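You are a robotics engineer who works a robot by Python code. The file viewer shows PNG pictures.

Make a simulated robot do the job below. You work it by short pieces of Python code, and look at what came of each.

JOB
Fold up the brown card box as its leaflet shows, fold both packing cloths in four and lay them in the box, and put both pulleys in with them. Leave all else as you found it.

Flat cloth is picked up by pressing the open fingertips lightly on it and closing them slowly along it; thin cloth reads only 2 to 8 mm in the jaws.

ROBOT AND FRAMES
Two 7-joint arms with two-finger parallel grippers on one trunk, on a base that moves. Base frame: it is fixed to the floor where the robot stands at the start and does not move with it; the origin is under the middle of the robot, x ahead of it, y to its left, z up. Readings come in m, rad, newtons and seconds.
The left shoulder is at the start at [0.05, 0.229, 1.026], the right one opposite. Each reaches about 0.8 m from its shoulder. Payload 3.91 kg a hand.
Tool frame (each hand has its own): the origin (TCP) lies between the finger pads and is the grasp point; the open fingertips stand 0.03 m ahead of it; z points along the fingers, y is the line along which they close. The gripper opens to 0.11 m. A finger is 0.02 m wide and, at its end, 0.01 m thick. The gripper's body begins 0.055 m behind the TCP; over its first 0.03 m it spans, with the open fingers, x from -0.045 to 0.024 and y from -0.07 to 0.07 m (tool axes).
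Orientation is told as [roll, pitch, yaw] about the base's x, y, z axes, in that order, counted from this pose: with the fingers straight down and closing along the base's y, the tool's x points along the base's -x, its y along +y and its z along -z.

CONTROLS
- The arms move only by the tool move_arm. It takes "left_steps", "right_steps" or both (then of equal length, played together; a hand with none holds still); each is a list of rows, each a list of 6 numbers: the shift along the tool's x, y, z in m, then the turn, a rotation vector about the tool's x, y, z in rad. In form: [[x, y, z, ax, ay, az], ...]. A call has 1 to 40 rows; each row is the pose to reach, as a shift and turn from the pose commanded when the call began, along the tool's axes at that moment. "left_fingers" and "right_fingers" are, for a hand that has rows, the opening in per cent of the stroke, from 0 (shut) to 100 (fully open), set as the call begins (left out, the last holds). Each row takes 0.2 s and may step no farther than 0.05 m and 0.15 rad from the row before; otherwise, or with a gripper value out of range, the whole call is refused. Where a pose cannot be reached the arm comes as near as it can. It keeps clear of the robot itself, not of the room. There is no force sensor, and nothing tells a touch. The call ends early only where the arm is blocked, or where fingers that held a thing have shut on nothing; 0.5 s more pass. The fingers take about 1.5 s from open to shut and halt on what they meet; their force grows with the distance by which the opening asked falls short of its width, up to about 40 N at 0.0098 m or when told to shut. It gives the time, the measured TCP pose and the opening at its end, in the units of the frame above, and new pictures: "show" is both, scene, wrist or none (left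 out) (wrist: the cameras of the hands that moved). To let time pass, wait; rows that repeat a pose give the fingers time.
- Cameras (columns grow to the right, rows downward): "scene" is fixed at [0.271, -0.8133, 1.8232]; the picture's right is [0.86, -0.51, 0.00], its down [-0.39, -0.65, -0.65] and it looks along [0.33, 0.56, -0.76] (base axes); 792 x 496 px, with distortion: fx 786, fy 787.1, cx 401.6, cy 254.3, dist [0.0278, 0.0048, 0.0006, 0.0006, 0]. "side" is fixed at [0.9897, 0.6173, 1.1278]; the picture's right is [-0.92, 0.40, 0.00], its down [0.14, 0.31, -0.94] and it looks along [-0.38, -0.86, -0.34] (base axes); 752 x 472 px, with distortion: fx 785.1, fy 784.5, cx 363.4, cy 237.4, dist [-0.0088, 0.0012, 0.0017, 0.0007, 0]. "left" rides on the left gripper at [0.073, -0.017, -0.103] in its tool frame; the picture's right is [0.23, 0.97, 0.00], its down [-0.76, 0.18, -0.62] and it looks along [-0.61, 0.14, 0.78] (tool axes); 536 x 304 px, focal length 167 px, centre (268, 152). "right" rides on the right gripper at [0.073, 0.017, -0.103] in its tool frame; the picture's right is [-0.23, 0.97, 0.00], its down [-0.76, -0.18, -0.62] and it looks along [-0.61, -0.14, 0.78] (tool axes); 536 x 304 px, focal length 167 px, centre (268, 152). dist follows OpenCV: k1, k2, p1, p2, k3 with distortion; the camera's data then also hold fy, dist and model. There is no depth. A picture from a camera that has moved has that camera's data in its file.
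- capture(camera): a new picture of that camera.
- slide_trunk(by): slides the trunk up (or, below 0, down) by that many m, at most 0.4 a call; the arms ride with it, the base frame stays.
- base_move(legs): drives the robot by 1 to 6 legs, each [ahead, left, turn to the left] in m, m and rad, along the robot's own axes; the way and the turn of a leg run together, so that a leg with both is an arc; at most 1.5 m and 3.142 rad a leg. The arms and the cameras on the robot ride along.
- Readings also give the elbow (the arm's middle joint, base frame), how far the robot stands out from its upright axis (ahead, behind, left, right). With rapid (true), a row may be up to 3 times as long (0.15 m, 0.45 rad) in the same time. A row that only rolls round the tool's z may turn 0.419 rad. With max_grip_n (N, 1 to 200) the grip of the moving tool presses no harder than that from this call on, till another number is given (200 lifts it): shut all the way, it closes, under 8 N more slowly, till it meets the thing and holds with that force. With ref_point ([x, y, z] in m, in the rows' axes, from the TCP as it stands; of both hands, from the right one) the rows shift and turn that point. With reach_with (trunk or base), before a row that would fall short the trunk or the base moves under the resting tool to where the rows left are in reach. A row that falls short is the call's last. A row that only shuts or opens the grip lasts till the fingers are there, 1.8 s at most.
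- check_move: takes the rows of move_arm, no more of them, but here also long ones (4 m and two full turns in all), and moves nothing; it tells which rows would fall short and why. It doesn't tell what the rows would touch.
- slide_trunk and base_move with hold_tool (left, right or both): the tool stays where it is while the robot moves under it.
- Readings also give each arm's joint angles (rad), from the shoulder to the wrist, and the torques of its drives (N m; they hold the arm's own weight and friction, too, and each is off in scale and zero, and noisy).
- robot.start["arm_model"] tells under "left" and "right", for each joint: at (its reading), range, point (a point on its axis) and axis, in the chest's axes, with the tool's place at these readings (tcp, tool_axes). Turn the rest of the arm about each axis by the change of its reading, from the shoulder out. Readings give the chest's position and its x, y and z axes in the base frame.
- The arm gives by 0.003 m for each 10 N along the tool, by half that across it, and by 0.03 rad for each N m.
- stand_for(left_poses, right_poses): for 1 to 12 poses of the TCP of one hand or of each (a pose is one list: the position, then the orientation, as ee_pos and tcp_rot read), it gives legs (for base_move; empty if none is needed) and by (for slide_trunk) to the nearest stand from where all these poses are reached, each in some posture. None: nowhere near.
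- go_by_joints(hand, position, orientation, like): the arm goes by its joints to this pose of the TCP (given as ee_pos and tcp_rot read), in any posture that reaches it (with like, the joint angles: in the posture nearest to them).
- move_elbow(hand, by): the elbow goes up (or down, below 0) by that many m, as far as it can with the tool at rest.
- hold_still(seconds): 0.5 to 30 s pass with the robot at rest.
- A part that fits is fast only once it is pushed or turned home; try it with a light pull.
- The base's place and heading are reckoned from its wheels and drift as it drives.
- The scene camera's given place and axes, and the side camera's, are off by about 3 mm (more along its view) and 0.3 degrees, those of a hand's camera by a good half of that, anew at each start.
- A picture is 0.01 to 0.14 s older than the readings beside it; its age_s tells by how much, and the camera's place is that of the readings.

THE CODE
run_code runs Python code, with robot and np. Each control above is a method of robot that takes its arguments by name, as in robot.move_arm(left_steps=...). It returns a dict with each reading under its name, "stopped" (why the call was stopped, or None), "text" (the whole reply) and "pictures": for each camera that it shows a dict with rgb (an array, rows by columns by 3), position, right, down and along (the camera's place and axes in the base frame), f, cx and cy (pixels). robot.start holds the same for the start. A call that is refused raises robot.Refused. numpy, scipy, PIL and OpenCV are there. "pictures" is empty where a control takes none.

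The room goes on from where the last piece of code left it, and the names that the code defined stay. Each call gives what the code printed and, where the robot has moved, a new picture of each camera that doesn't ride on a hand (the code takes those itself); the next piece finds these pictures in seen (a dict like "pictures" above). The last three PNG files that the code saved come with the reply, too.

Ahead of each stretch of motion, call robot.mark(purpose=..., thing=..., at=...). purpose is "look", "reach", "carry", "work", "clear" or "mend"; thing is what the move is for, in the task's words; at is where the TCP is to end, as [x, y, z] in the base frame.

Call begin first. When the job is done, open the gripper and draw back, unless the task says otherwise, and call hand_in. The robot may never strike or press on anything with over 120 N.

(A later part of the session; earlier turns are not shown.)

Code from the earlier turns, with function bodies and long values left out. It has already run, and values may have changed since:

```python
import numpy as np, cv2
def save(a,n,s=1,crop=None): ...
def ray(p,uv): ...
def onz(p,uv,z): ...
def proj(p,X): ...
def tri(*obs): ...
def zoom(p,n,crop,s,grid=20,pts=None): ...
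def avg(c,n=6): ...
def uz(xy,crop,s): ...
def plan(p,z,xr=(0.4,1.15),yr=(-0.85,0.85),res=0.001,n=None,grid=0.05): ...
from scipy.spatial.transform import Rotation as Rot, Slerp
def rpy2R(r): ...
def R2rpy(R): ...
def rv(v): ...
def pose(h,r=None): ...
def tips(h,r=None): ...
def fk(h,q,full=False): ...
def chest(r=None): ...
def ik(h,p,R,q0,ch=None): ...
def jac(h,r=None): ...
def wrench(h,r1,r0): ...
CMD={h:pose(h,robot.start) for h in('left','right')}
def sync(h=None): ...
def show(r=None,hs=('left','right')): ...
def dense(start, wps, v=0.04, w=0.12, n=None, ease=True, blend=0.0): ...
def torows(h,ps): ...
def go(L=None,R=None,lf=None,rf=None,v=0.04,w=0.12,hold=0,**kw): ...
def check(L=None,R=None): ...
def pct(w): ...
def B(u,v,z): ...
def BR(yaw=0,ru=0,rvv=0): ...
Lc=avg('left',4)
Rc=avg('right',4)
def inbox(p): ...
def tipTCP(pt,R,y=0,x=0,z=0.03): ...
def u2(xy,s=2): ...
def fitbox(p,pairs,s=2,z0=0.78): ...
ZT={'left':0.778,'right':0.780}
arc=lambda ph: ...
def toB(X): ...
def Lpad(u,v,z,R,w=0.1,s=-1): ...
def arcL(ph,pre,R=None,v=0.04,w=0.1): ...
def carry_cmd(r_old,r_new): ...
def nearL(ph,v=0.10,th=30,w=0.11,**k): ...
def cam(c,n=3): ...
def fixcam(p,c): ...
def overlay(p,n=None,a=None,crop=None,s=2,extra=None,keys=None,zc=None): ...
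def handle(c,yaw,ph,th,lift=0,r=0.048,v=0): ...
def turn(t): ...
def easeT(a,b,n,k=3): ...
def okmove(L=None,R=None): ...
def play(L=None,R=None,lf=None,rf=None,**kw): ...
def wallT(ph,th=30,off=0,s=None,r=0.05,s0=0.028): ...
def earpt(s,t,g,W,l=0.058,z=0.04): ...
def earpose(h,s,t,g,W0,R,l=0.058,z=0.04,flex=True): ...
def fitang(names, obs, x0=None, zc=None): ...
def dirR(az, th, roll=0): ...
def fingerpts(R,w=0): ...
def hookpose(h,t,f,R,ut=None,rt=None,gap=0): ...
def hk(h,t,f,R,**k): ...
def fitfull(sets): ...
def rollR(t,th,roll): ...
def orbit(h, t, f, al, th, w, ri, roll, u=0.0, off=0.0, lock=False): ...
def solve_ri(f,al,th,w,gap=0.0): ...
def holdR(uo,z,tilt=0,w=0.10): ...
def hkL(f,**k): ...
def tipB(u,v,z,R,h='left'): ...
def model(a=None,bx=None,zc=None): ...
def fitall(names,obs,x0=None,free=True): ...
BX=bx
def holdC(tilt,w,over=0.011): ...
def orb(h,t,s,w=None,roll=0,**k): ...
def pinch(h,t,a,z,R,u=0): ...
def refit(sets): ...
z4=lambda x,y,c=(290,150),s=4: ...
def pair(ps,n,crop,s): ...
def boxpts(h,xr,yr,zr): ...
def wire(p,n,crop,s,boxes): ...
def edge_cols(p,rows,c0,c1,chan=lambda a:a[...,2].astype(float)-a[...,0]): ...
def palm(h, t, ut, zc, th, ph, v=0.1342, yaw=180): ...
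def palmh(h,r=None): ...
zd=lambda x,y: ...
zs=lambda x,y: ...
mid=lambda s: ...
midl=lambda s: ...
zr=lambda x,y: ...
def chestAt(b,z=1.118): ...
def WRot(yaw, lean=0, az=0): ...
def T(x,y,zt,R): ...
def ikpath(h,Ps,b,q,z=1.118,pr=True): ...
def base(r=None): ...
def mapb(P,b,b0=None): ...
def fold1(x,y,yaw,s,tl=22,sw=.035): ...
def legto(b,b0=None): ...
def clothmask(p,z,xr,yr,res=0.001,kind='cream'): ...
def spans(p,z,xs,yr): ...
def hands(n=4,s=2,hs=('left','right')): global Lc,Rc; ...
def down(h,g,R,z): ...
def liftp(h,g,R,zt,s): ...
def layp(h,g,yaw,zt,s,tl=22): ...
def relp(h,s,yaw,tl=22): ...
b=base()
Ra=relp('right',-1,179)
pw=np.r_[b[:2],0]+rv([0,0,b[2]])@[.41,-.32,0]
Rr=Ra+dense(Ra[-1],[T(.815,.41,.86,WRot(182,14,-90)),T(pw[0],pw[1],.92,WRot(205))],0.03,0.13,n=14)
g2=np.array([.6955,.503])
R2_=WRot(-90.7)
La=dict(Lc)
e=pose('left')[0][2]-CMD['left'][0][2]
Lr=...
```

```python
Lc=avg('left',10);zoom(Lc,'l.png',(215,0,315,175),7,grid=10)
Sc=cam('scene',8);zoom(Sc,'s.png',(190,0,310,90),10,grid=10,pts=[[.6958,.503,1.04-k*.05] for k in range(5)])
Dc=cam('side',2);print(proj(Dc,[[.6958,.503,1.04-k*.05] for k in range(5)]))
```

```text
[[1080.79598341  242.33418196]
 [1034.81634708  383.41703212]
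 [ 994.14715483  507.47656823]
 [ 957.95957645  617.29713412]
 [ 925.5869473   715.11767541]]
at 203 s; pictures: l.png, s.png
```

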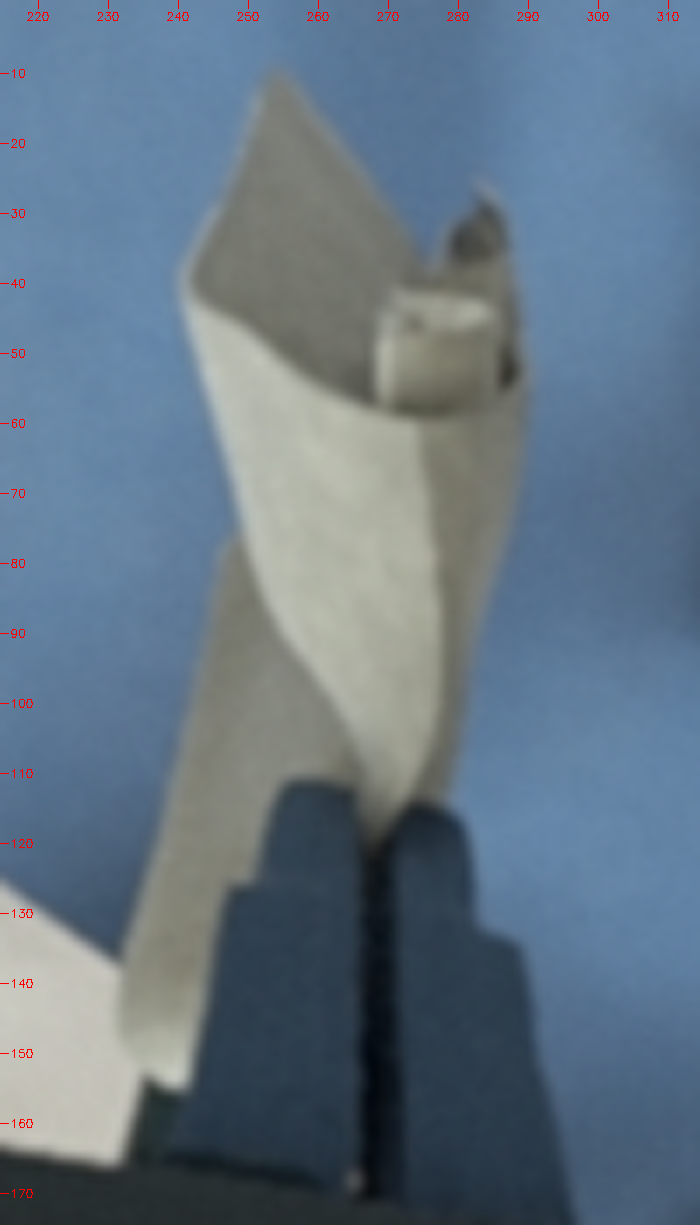

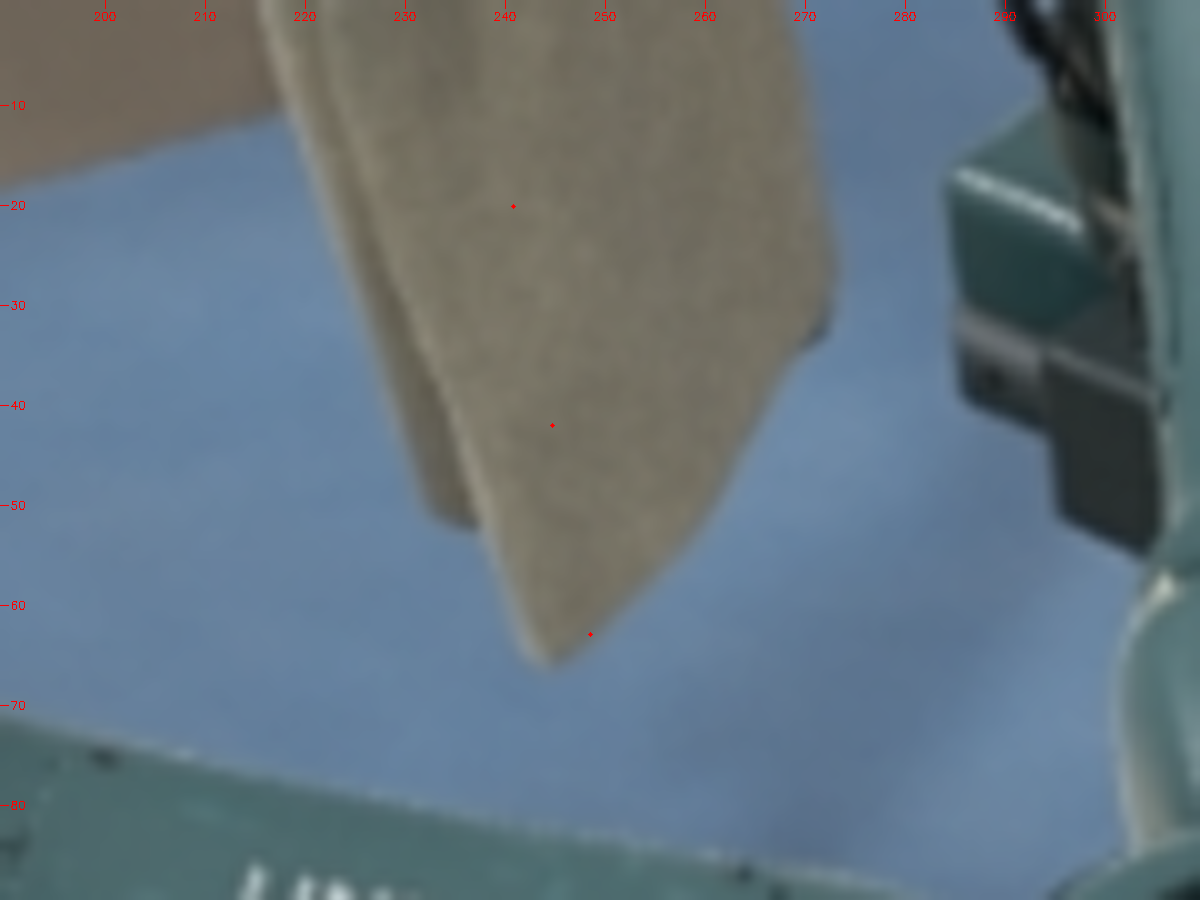

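```python
b=base();rel=rv([0,0,-b[2]])@(pose('left')[0]-np.r_[b[:2],0]);print(rel)
tg=B(0,-.088,0);B3=np.array([tg[0]-rel[0],tg[1]-rel[1],0.0]);print(B3)
robot.mark(purpose='carry',thing='cream packing cloth',at=[tg[0],tg[1],1.07])
last=robot.base_move(legs=[legto(B3)]);print(last['text']);sync()
hands()
Sc=cam('scene');Dc=cam('side');zoom(Dc,'d.png',(250,0,700,420),3)
```

```text
[ 0.46440315 -0.09026365  1.0701    ]
[ 0.14475811 -0.00404185  0.        ]
t: 207.1
left_ee_pos: [0.6076, -0.091, 1.0701]
left_tcp_rot: [0.0, 0.002, -3.058]
left_gripper_width: 0.0026
left_joint angles: [1.765, -0.094, -1.356, 1.108, 1.658, -1.829, -1.826]
left_joint torques: [12.97, 1.81, 5.08, 0.31, 0.08, -0.01, 0.0]
left_elbow: [0.4919, 0.1751, 1.1811]
right_ee_pos: [0.5543, -0.3211, 0.95]
right_tcp_rot: [-0.002, 0.0, -3.142]
right_gripper_width: 0.0281
right_joint angles: [1.269, 1.168, -1.138, 1.965, -1.62, 1.756, 0.768]
right_joint torques: [10.43, 1.17, 3.96, 0.47, -0.06, 0.07, -0.02]
right_elbow: [0.3279, -0.5119, 1.085]
trunk travel left (down, up): [-0.338, 0.165]
robot x, y, heading: [0.1455, -0.0049, 0.006]
stands out: [0.56, 0.3, 0.3, 0.58]
chest position: [0.1428, -0.0052, 1.1183]
chest axes: [[1.0, 0.0024, 0.0], [-0.0024, 1.0, -0.0002], [0.0, 0.0002, 1.0]]
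at 210 s; pictures: scene, side, l.png, r.png, d.png
```

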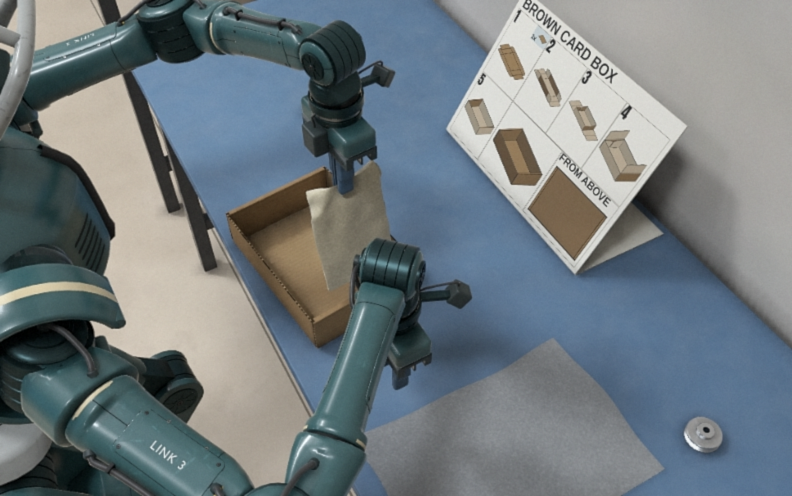

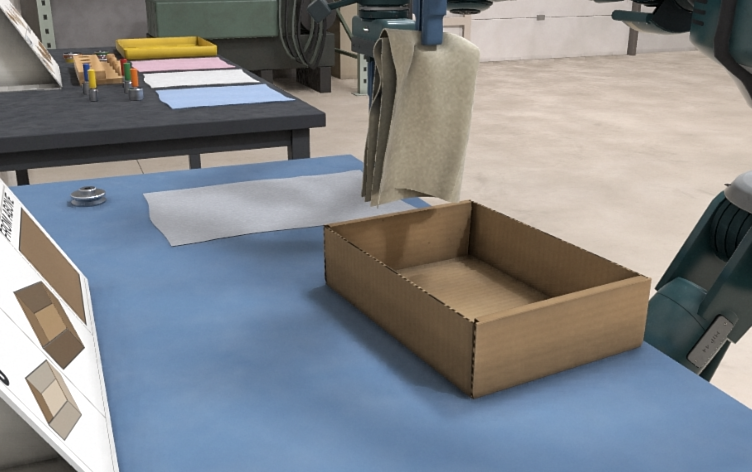

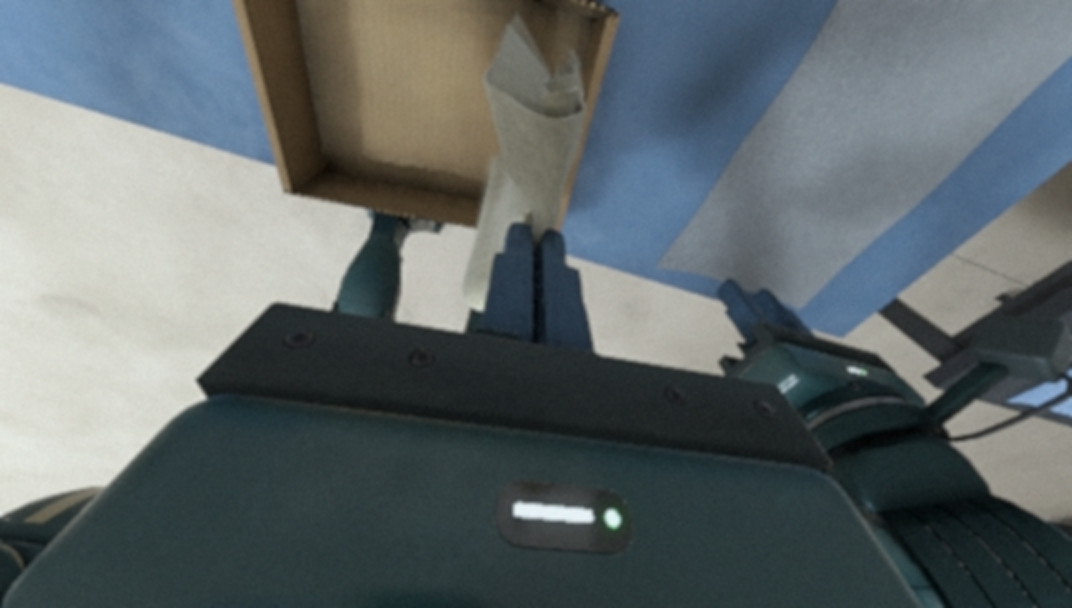

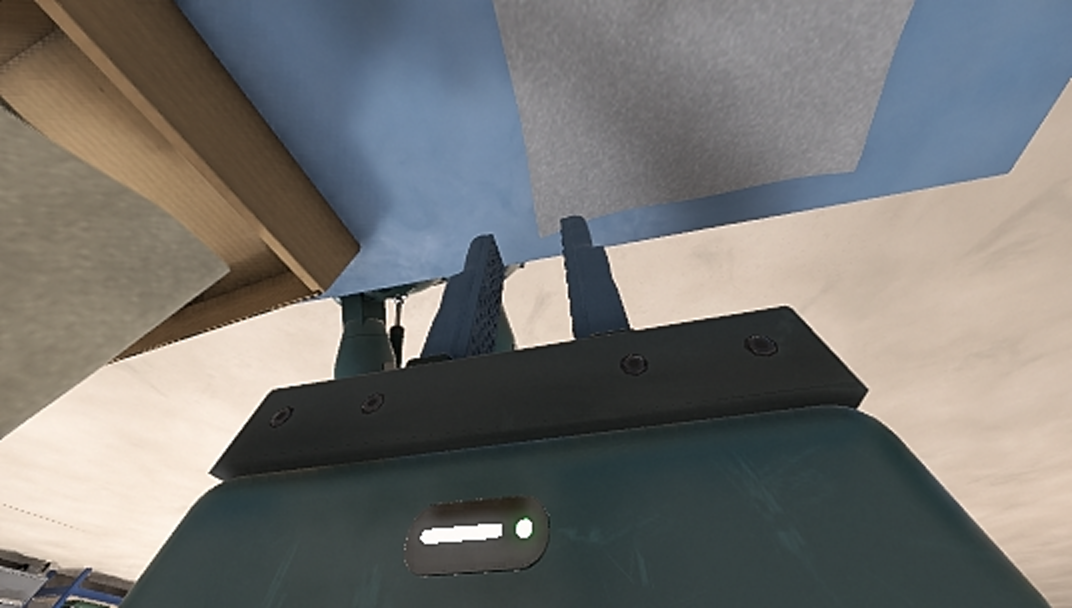

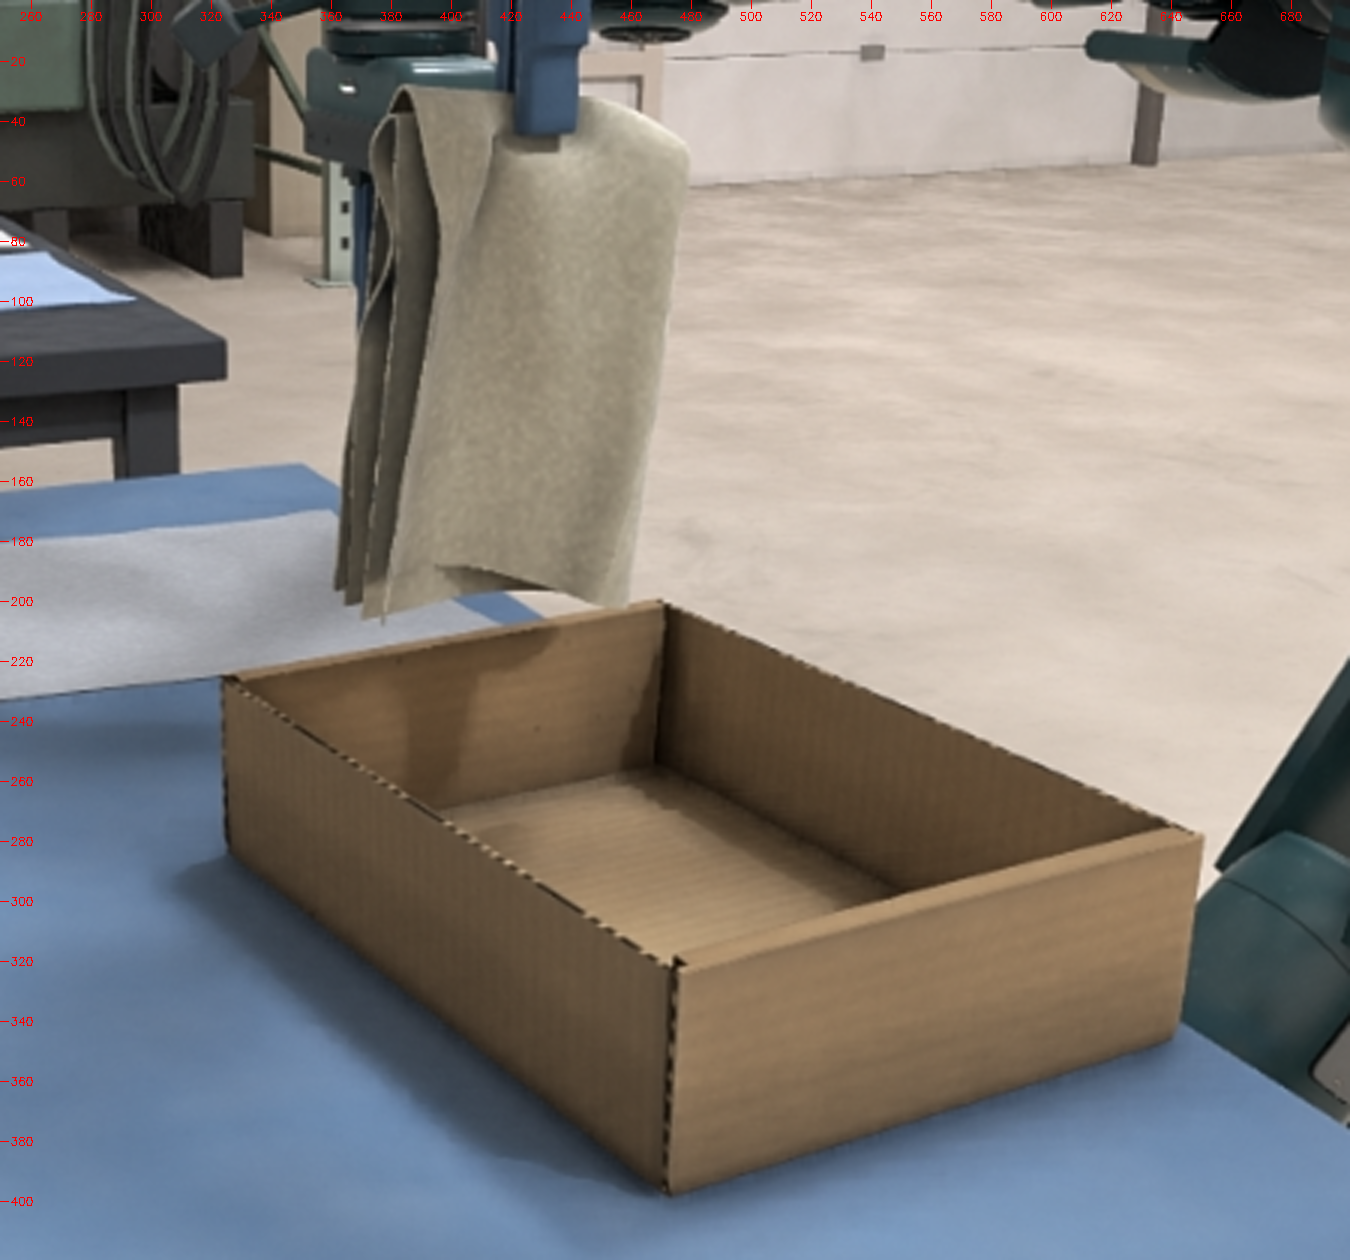

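```python
h2=lambda x,y:(x/2-.5,y/2-.5)
for q,z in((h2(285,191),.848),(h2(621,13),.848),(h2(328,168),.781)): print(toB(onz(Lc,q,z)).round(4))
for q,z in((h2(322,291),.850),(h2(360,248),.780)): print('R',toB(onz(Rc,q,z)).round(4))
zoom(Lc,'l.png',(100,0,330,160),6,grid=10)
overlay(Dc,'d.png',{'R':90,'Ri':180,'F':88,'N':88,'RF':90,'RN':90,'L':90,'Li':180},(250,0,700,420),3,keys=['R','L','F','N'],extra=tips('left'))
overlay(Sc,'s.png',{'R':90,'Ri':180,'F':88,'N':88,'RF':90,'RN':90,'L':90,'Li':180},(210,130,450,360),5,keys=['R','L','F','N'],extra=tips('left'))
```

```text
[-0.0976  0.143   0.848 ]
[ 0.0995 -0.1303  0.848 ]
[-0.093   0.1333  0.781 ]
R [-0.0949 -0.134   0.85  ]
R [-0.0965 -0.1322  0.78  ]
at 210 s; pictures: l.png, d.png, s.png
```

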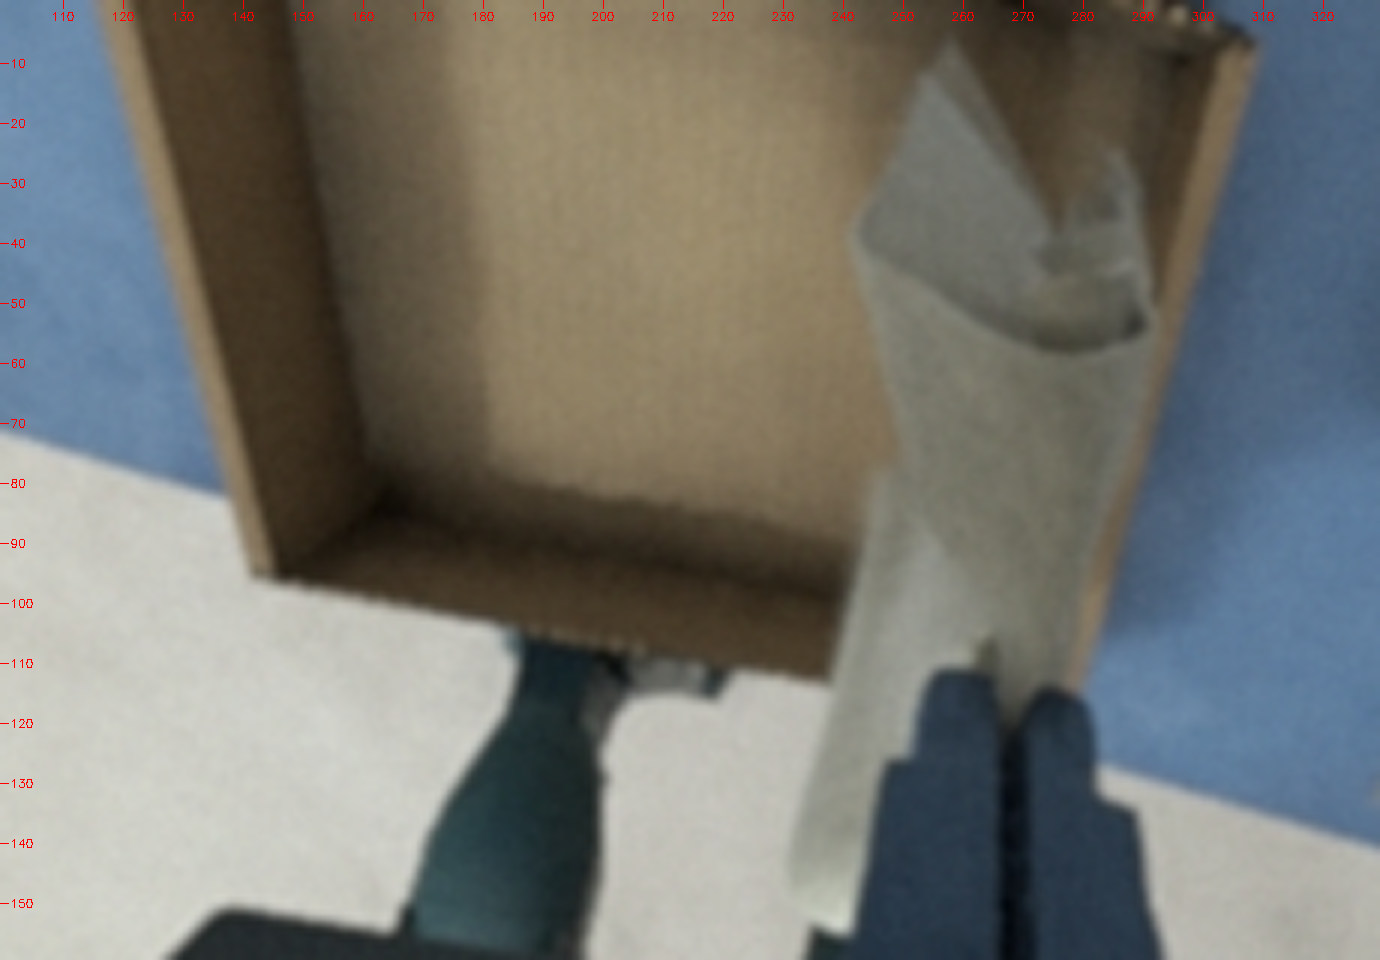

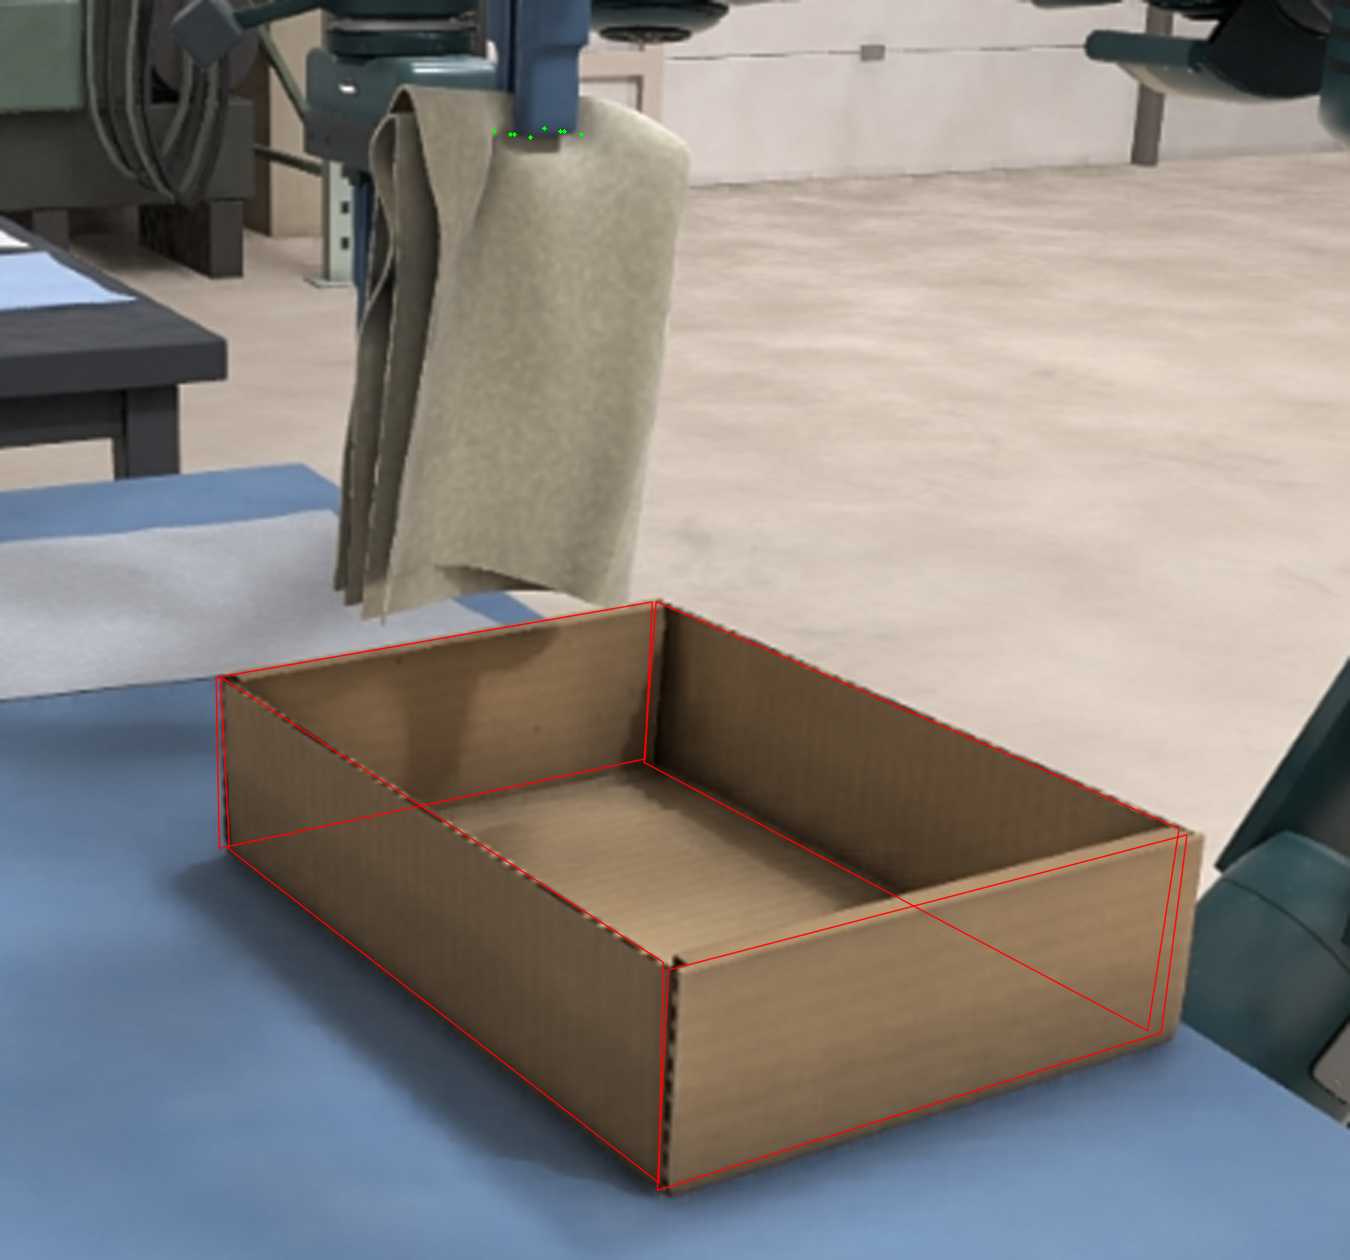

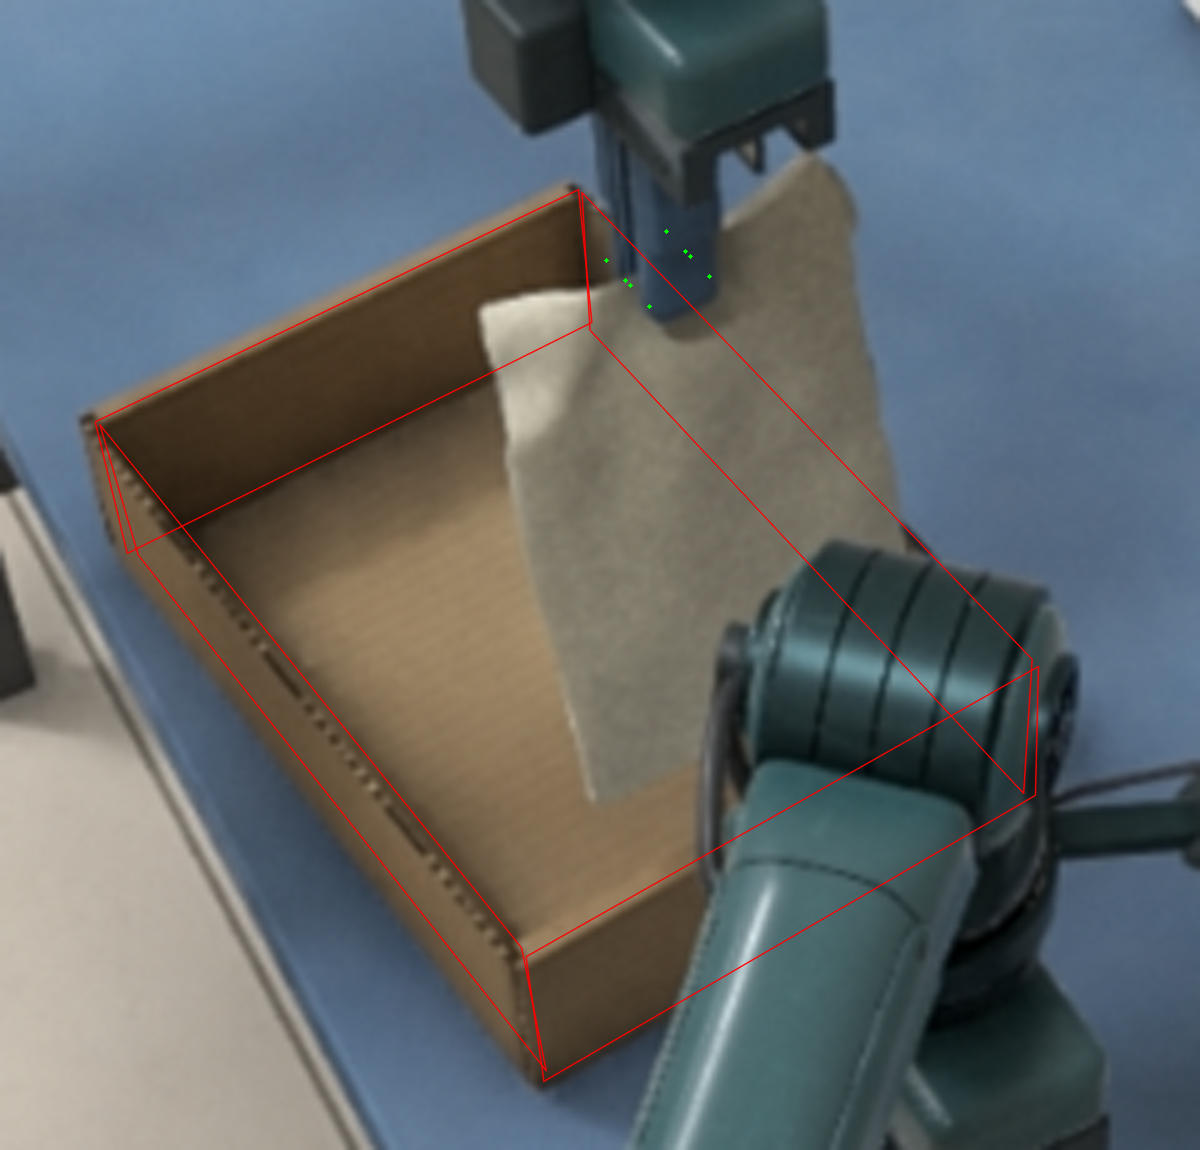

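```python
BX['c']=B(.001,.005,0)
print('tcp',toB(pose('left')[0]))
for a,b_ in(((258,6),(377.5,207)),((285,24),(361.5,196)),((245.5,77),(451,201))):
    X,e=tri((Lc,a),(Dc,b_));print(toB(X).round(4),np.round(e,4))
X,e=tri((Rc,h2(231,269)),(Sc,z4(592,800,(210,130),5)));print(toB(X).round(4),e)
```

```text
tcp [-0.00225525 -0.08956661  1.0701    ]
[ 0.0769 -0.0608  0.888 ] [0.0037 0.0037]
[ 0.0693 -0.1016  0.8876] [0.0008 0.0008]
[-0.0126 -0.0577  0.8815] [0.0014 0.0014]
[-0.0553 -0.1159  0.8683] [0.0022397209154473604, 0.0022397209154476]
at 210 s; pictures: none, as the robot has not moved
```

```python
from scipy.interpolate import splprep,splev
def smooth(start,wps,v=0.02,w=0.12,n=None):
    # rows along a spline through the way points
    P_=[start]+list(wps);X=np.array([p[0] for p in P_]);d=np.r_[0,np.cumsum(np.linalg.norm(np.diff(X,axis=0),axis=1)+1e-5)]
    from scipy.interpolate import PchipInterpolator
    f=PchipInterpolator(d,X);sl=Slerp(d,Rot.from_matrix([p[1] for p in P_]));ts=np.linspace(0,d[-1],120)[1:]
    return dense(start,[(f(t),sl(min(t,d[-1])).as_matrix()) for t in ts],v,w,n)
def boxtip(u,v,h,lean,hand='left',s=1):
    yw=np.degrees(BX['yaw']);R=WRot(180+yw,lean,yw+90*s);return (tipTCP(B(u,s*v,ZT[hand]+h),R),R)
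def laybox(u,h0=0.0,vend=.066):
    return [boxtip(u,v,h,l) for v,h,l in [(-.145,.258,0),(-.176,.232,0),(-.172,.195,1),(-.135,.16,4),(-.07,.115+h0/2,9),(-.01,.072+h0,14),(vend-.03,.036+h0,18),(vend,.0175+h0,20)]]
Lr=smooth(CMD['left'],laybox(-.009),0.017);print(len(Lr))
robot.mark(purpose='carry',thing='cream packing cloth',at=Lr[-1][0].tolist())
r=play(Lr)
hands();Sc=cam('scene');Dc=cam('side');zoom(Sc,'s.png',(210,130,450,360),5)
```

```text
32
t 216.3 stopped None
  left [0.5853 0.0723 0.8242] err mm [-0.6 -1.2  0.5] rot err [ 0.003 -0.002  0.004] w 0.0026 
     q [1.396, 0.651, -1.731, 1.784, 1.496, -1.016, -1.93] tq [11.6, 0.67, 6.19, 1.28, 0.2, 0.29, -0.02] elb [0.4461, 0.396, 1.0749]
at 216 s; pictures: scene, side, l.png, r.png, s.png
```

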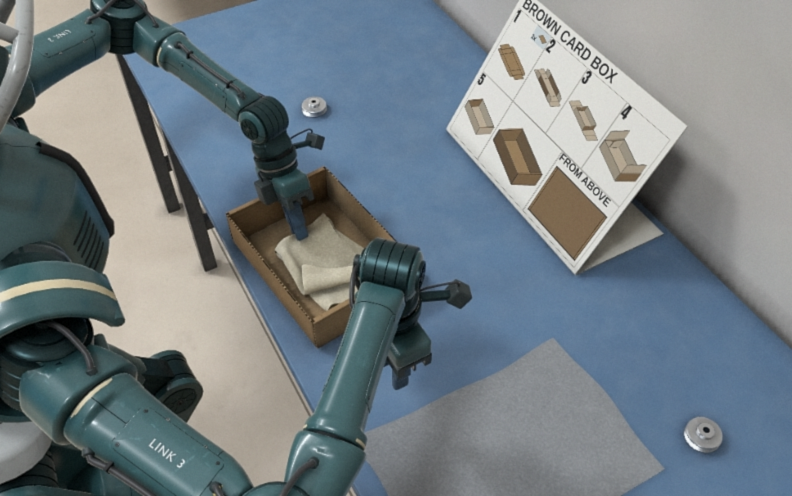

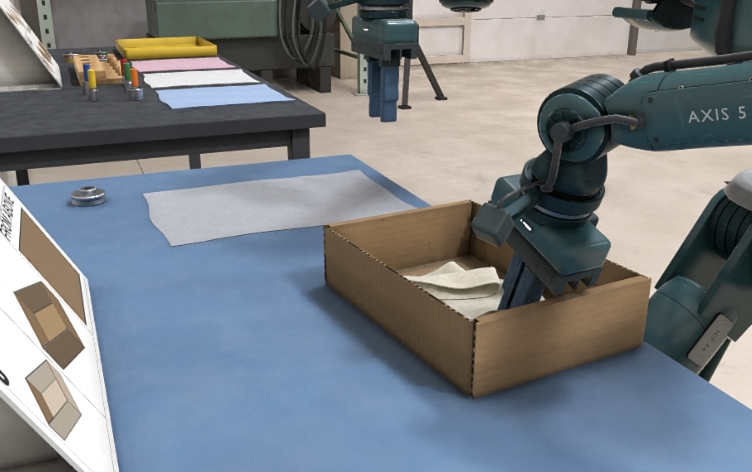

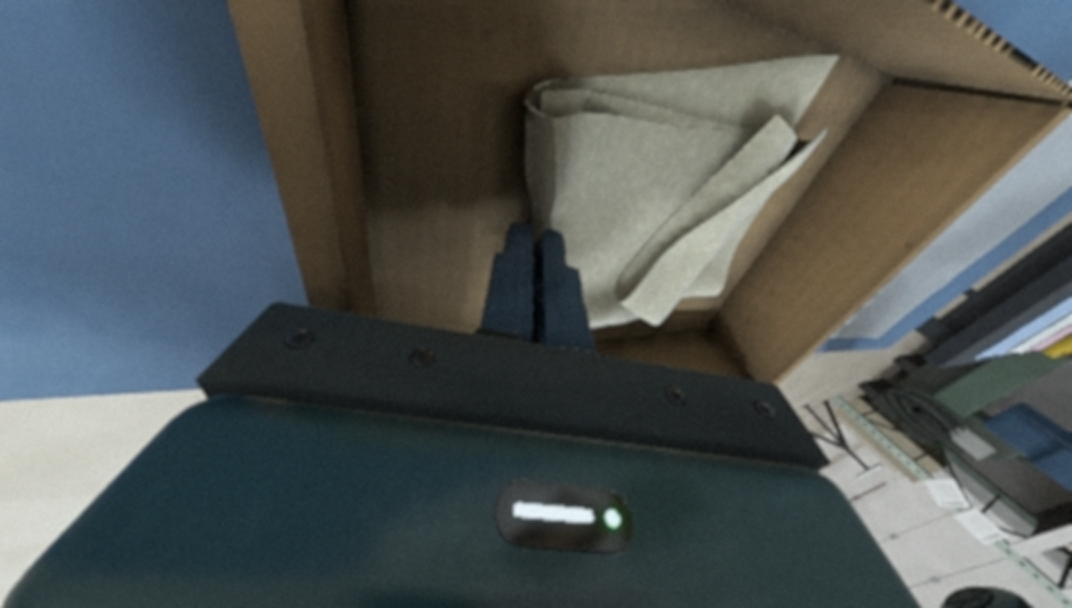

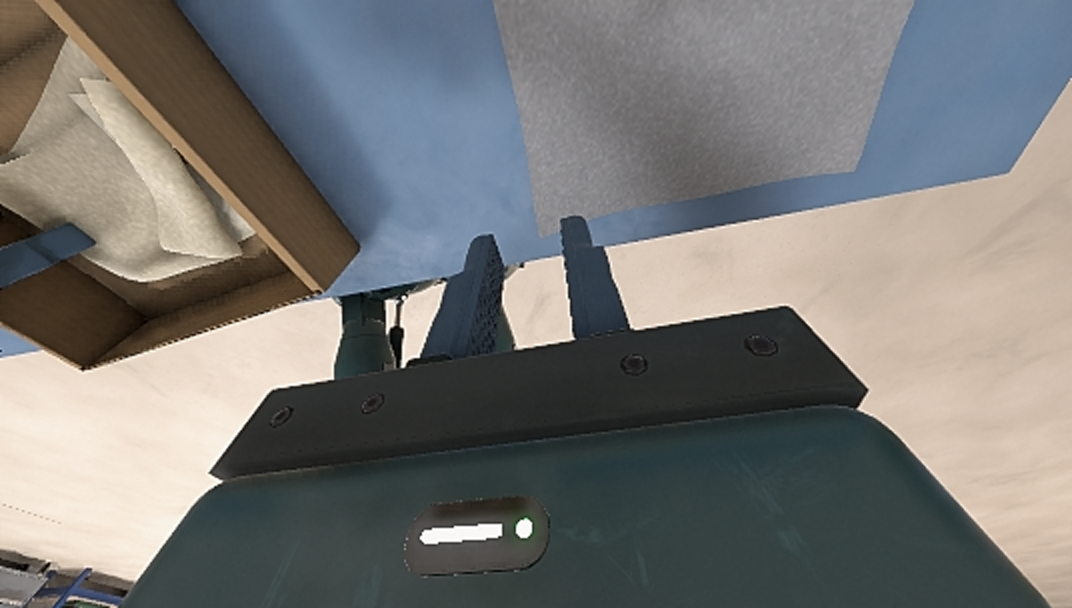

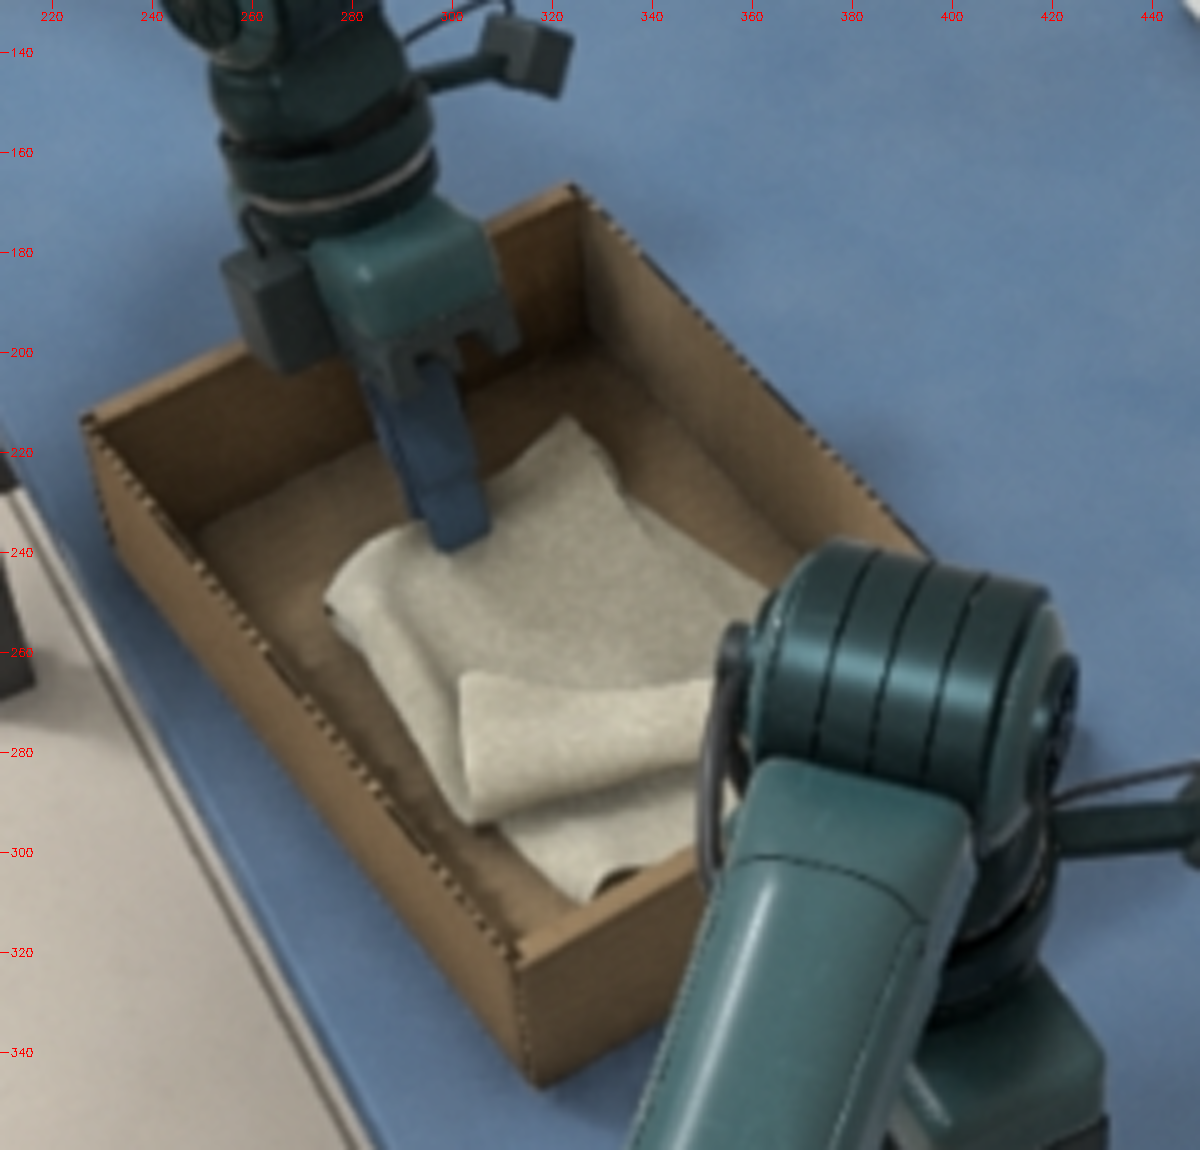

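```python
wp=[boxtip(-.009,v,h,l) for v,h,l in [(.04,.05,16),(-.005,.125,8),(-.035,.178,3),(-.075,.192,0),(-.133,.186,0)]]
Lr=smooth(CMD['left'],wp,0.018);print(len(Lr))
robot.mark(purpose='mend',thing='cream packing cloth',at=Lr[-1][0].tolist())
r=play(Lr)
hands();Sc=cam('scene');Dc=cam('side');zoom(Dc,'d.png',(280,40,560,320),4)
```

```text
20
t 221.2 stopped None
  left [ 0.6047 -0.1351  0.9947] err mm [-0.1 -0.2  0.7] rot err [-0.003 -0.004  0.005] w 0.0026 
     q [1.744, -0.201, -1.604, 1.042, 1.749, -1.593, -1.806] tq [13.78, 1.16, 4.94, -0.63, 0.09, -0.07, 0.0] elb [0.4881, 0.143, 1.1729]
at 222 s; pictures: scene, side, l.png, r.png, d.png
```

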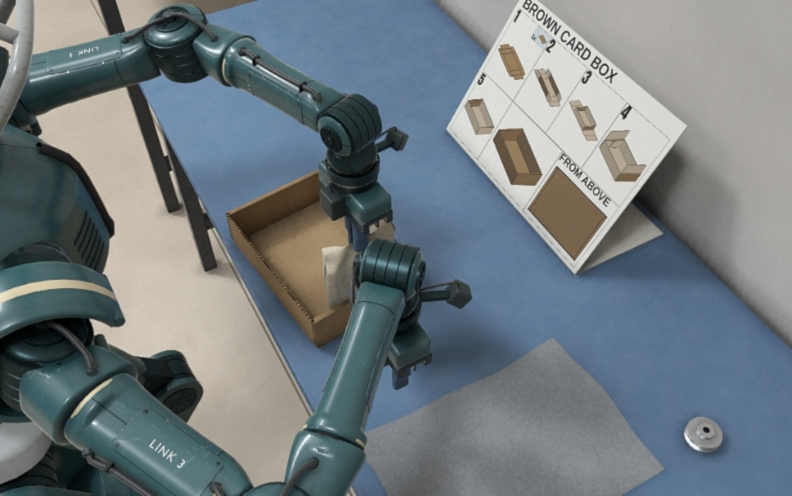

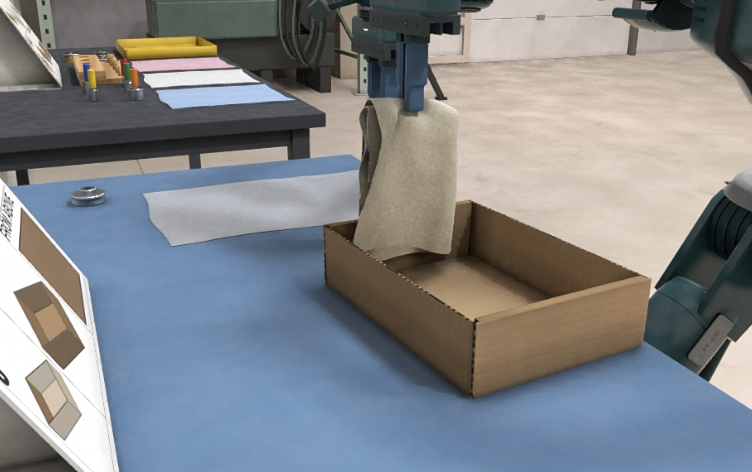

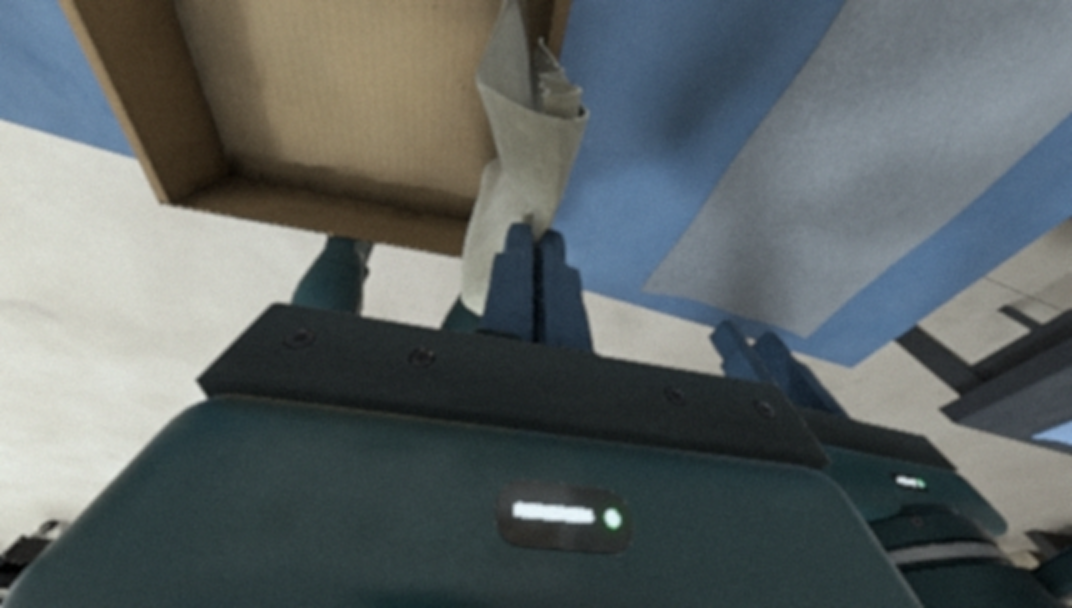

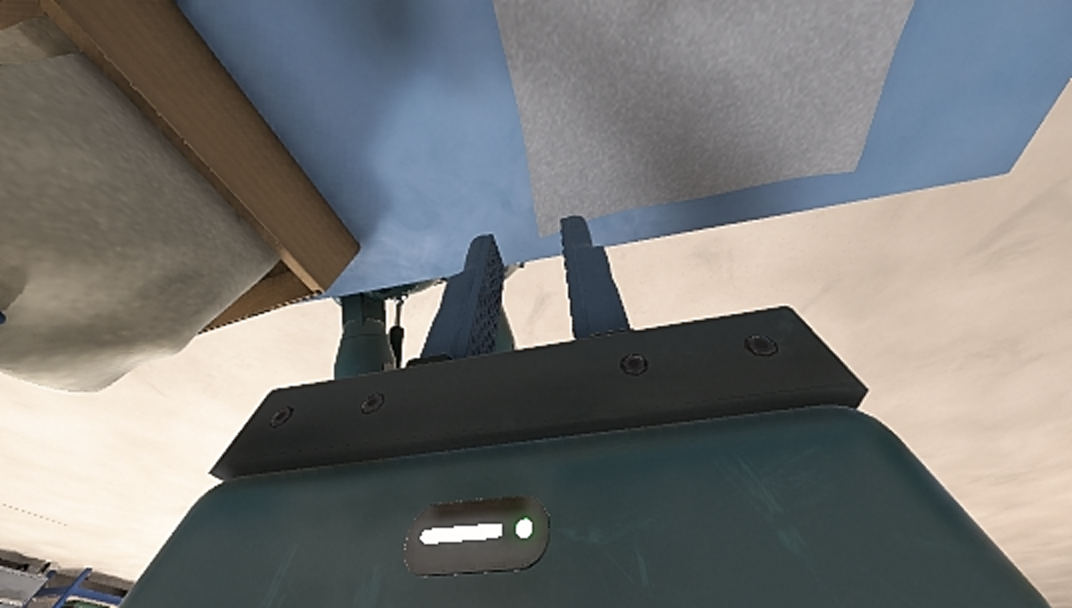

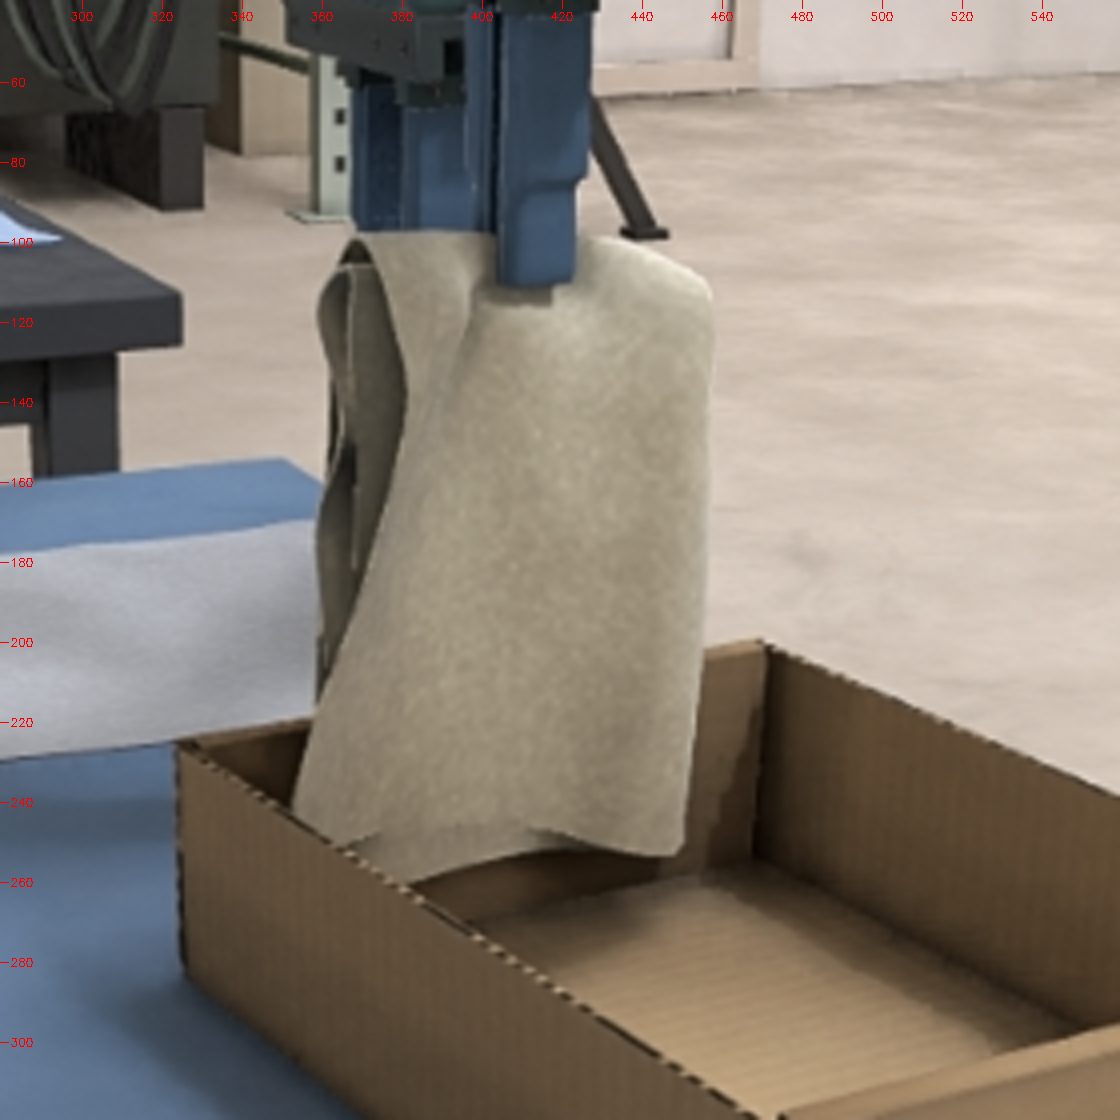

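```python
def laybox2(u0,u1,h0=0.0,vend=.076):
    return [boxtip(u0+(u1-u0)*k,v,h+h0,l) for k,v,h,l in [(.1,-.127,.175,1),(.5,-.104,.154,3),(1,-.04,.104,9),(1,vend-.045,.051,15),(1,vend,.0175,18)]]
Lr=smooth(CMD['left'],laybox2(-.009,-.015),0.016);print(len(Lr))
robot.mark(purpose='carry',thing='cream packing cloth',at=Lr[-1][0].tolist())
r=play(Lr)
hands();Sc=cam('scene');Dc=cam('side');zoom(Sc,'s.png',(210,130,450,360),5)
```

```text
21
t 226.4 stopped None
  left [0.5788 0.0816 0.8242] err mm [-0.3 -0.4  0.2] rot err [0.005 0.    0.004] w 0.0026 
     q [1.431, 0.667, -1.77, 1.815, 1.494, -1.028, -1.908] tq [11.34, 0.08, 6.0, 1.35, 0.13, 0.35, -0.04] elb [0.444, 0.3999, 1.082]
at 226 s; pictures: scene, side, l.png, r.png, s.png
```

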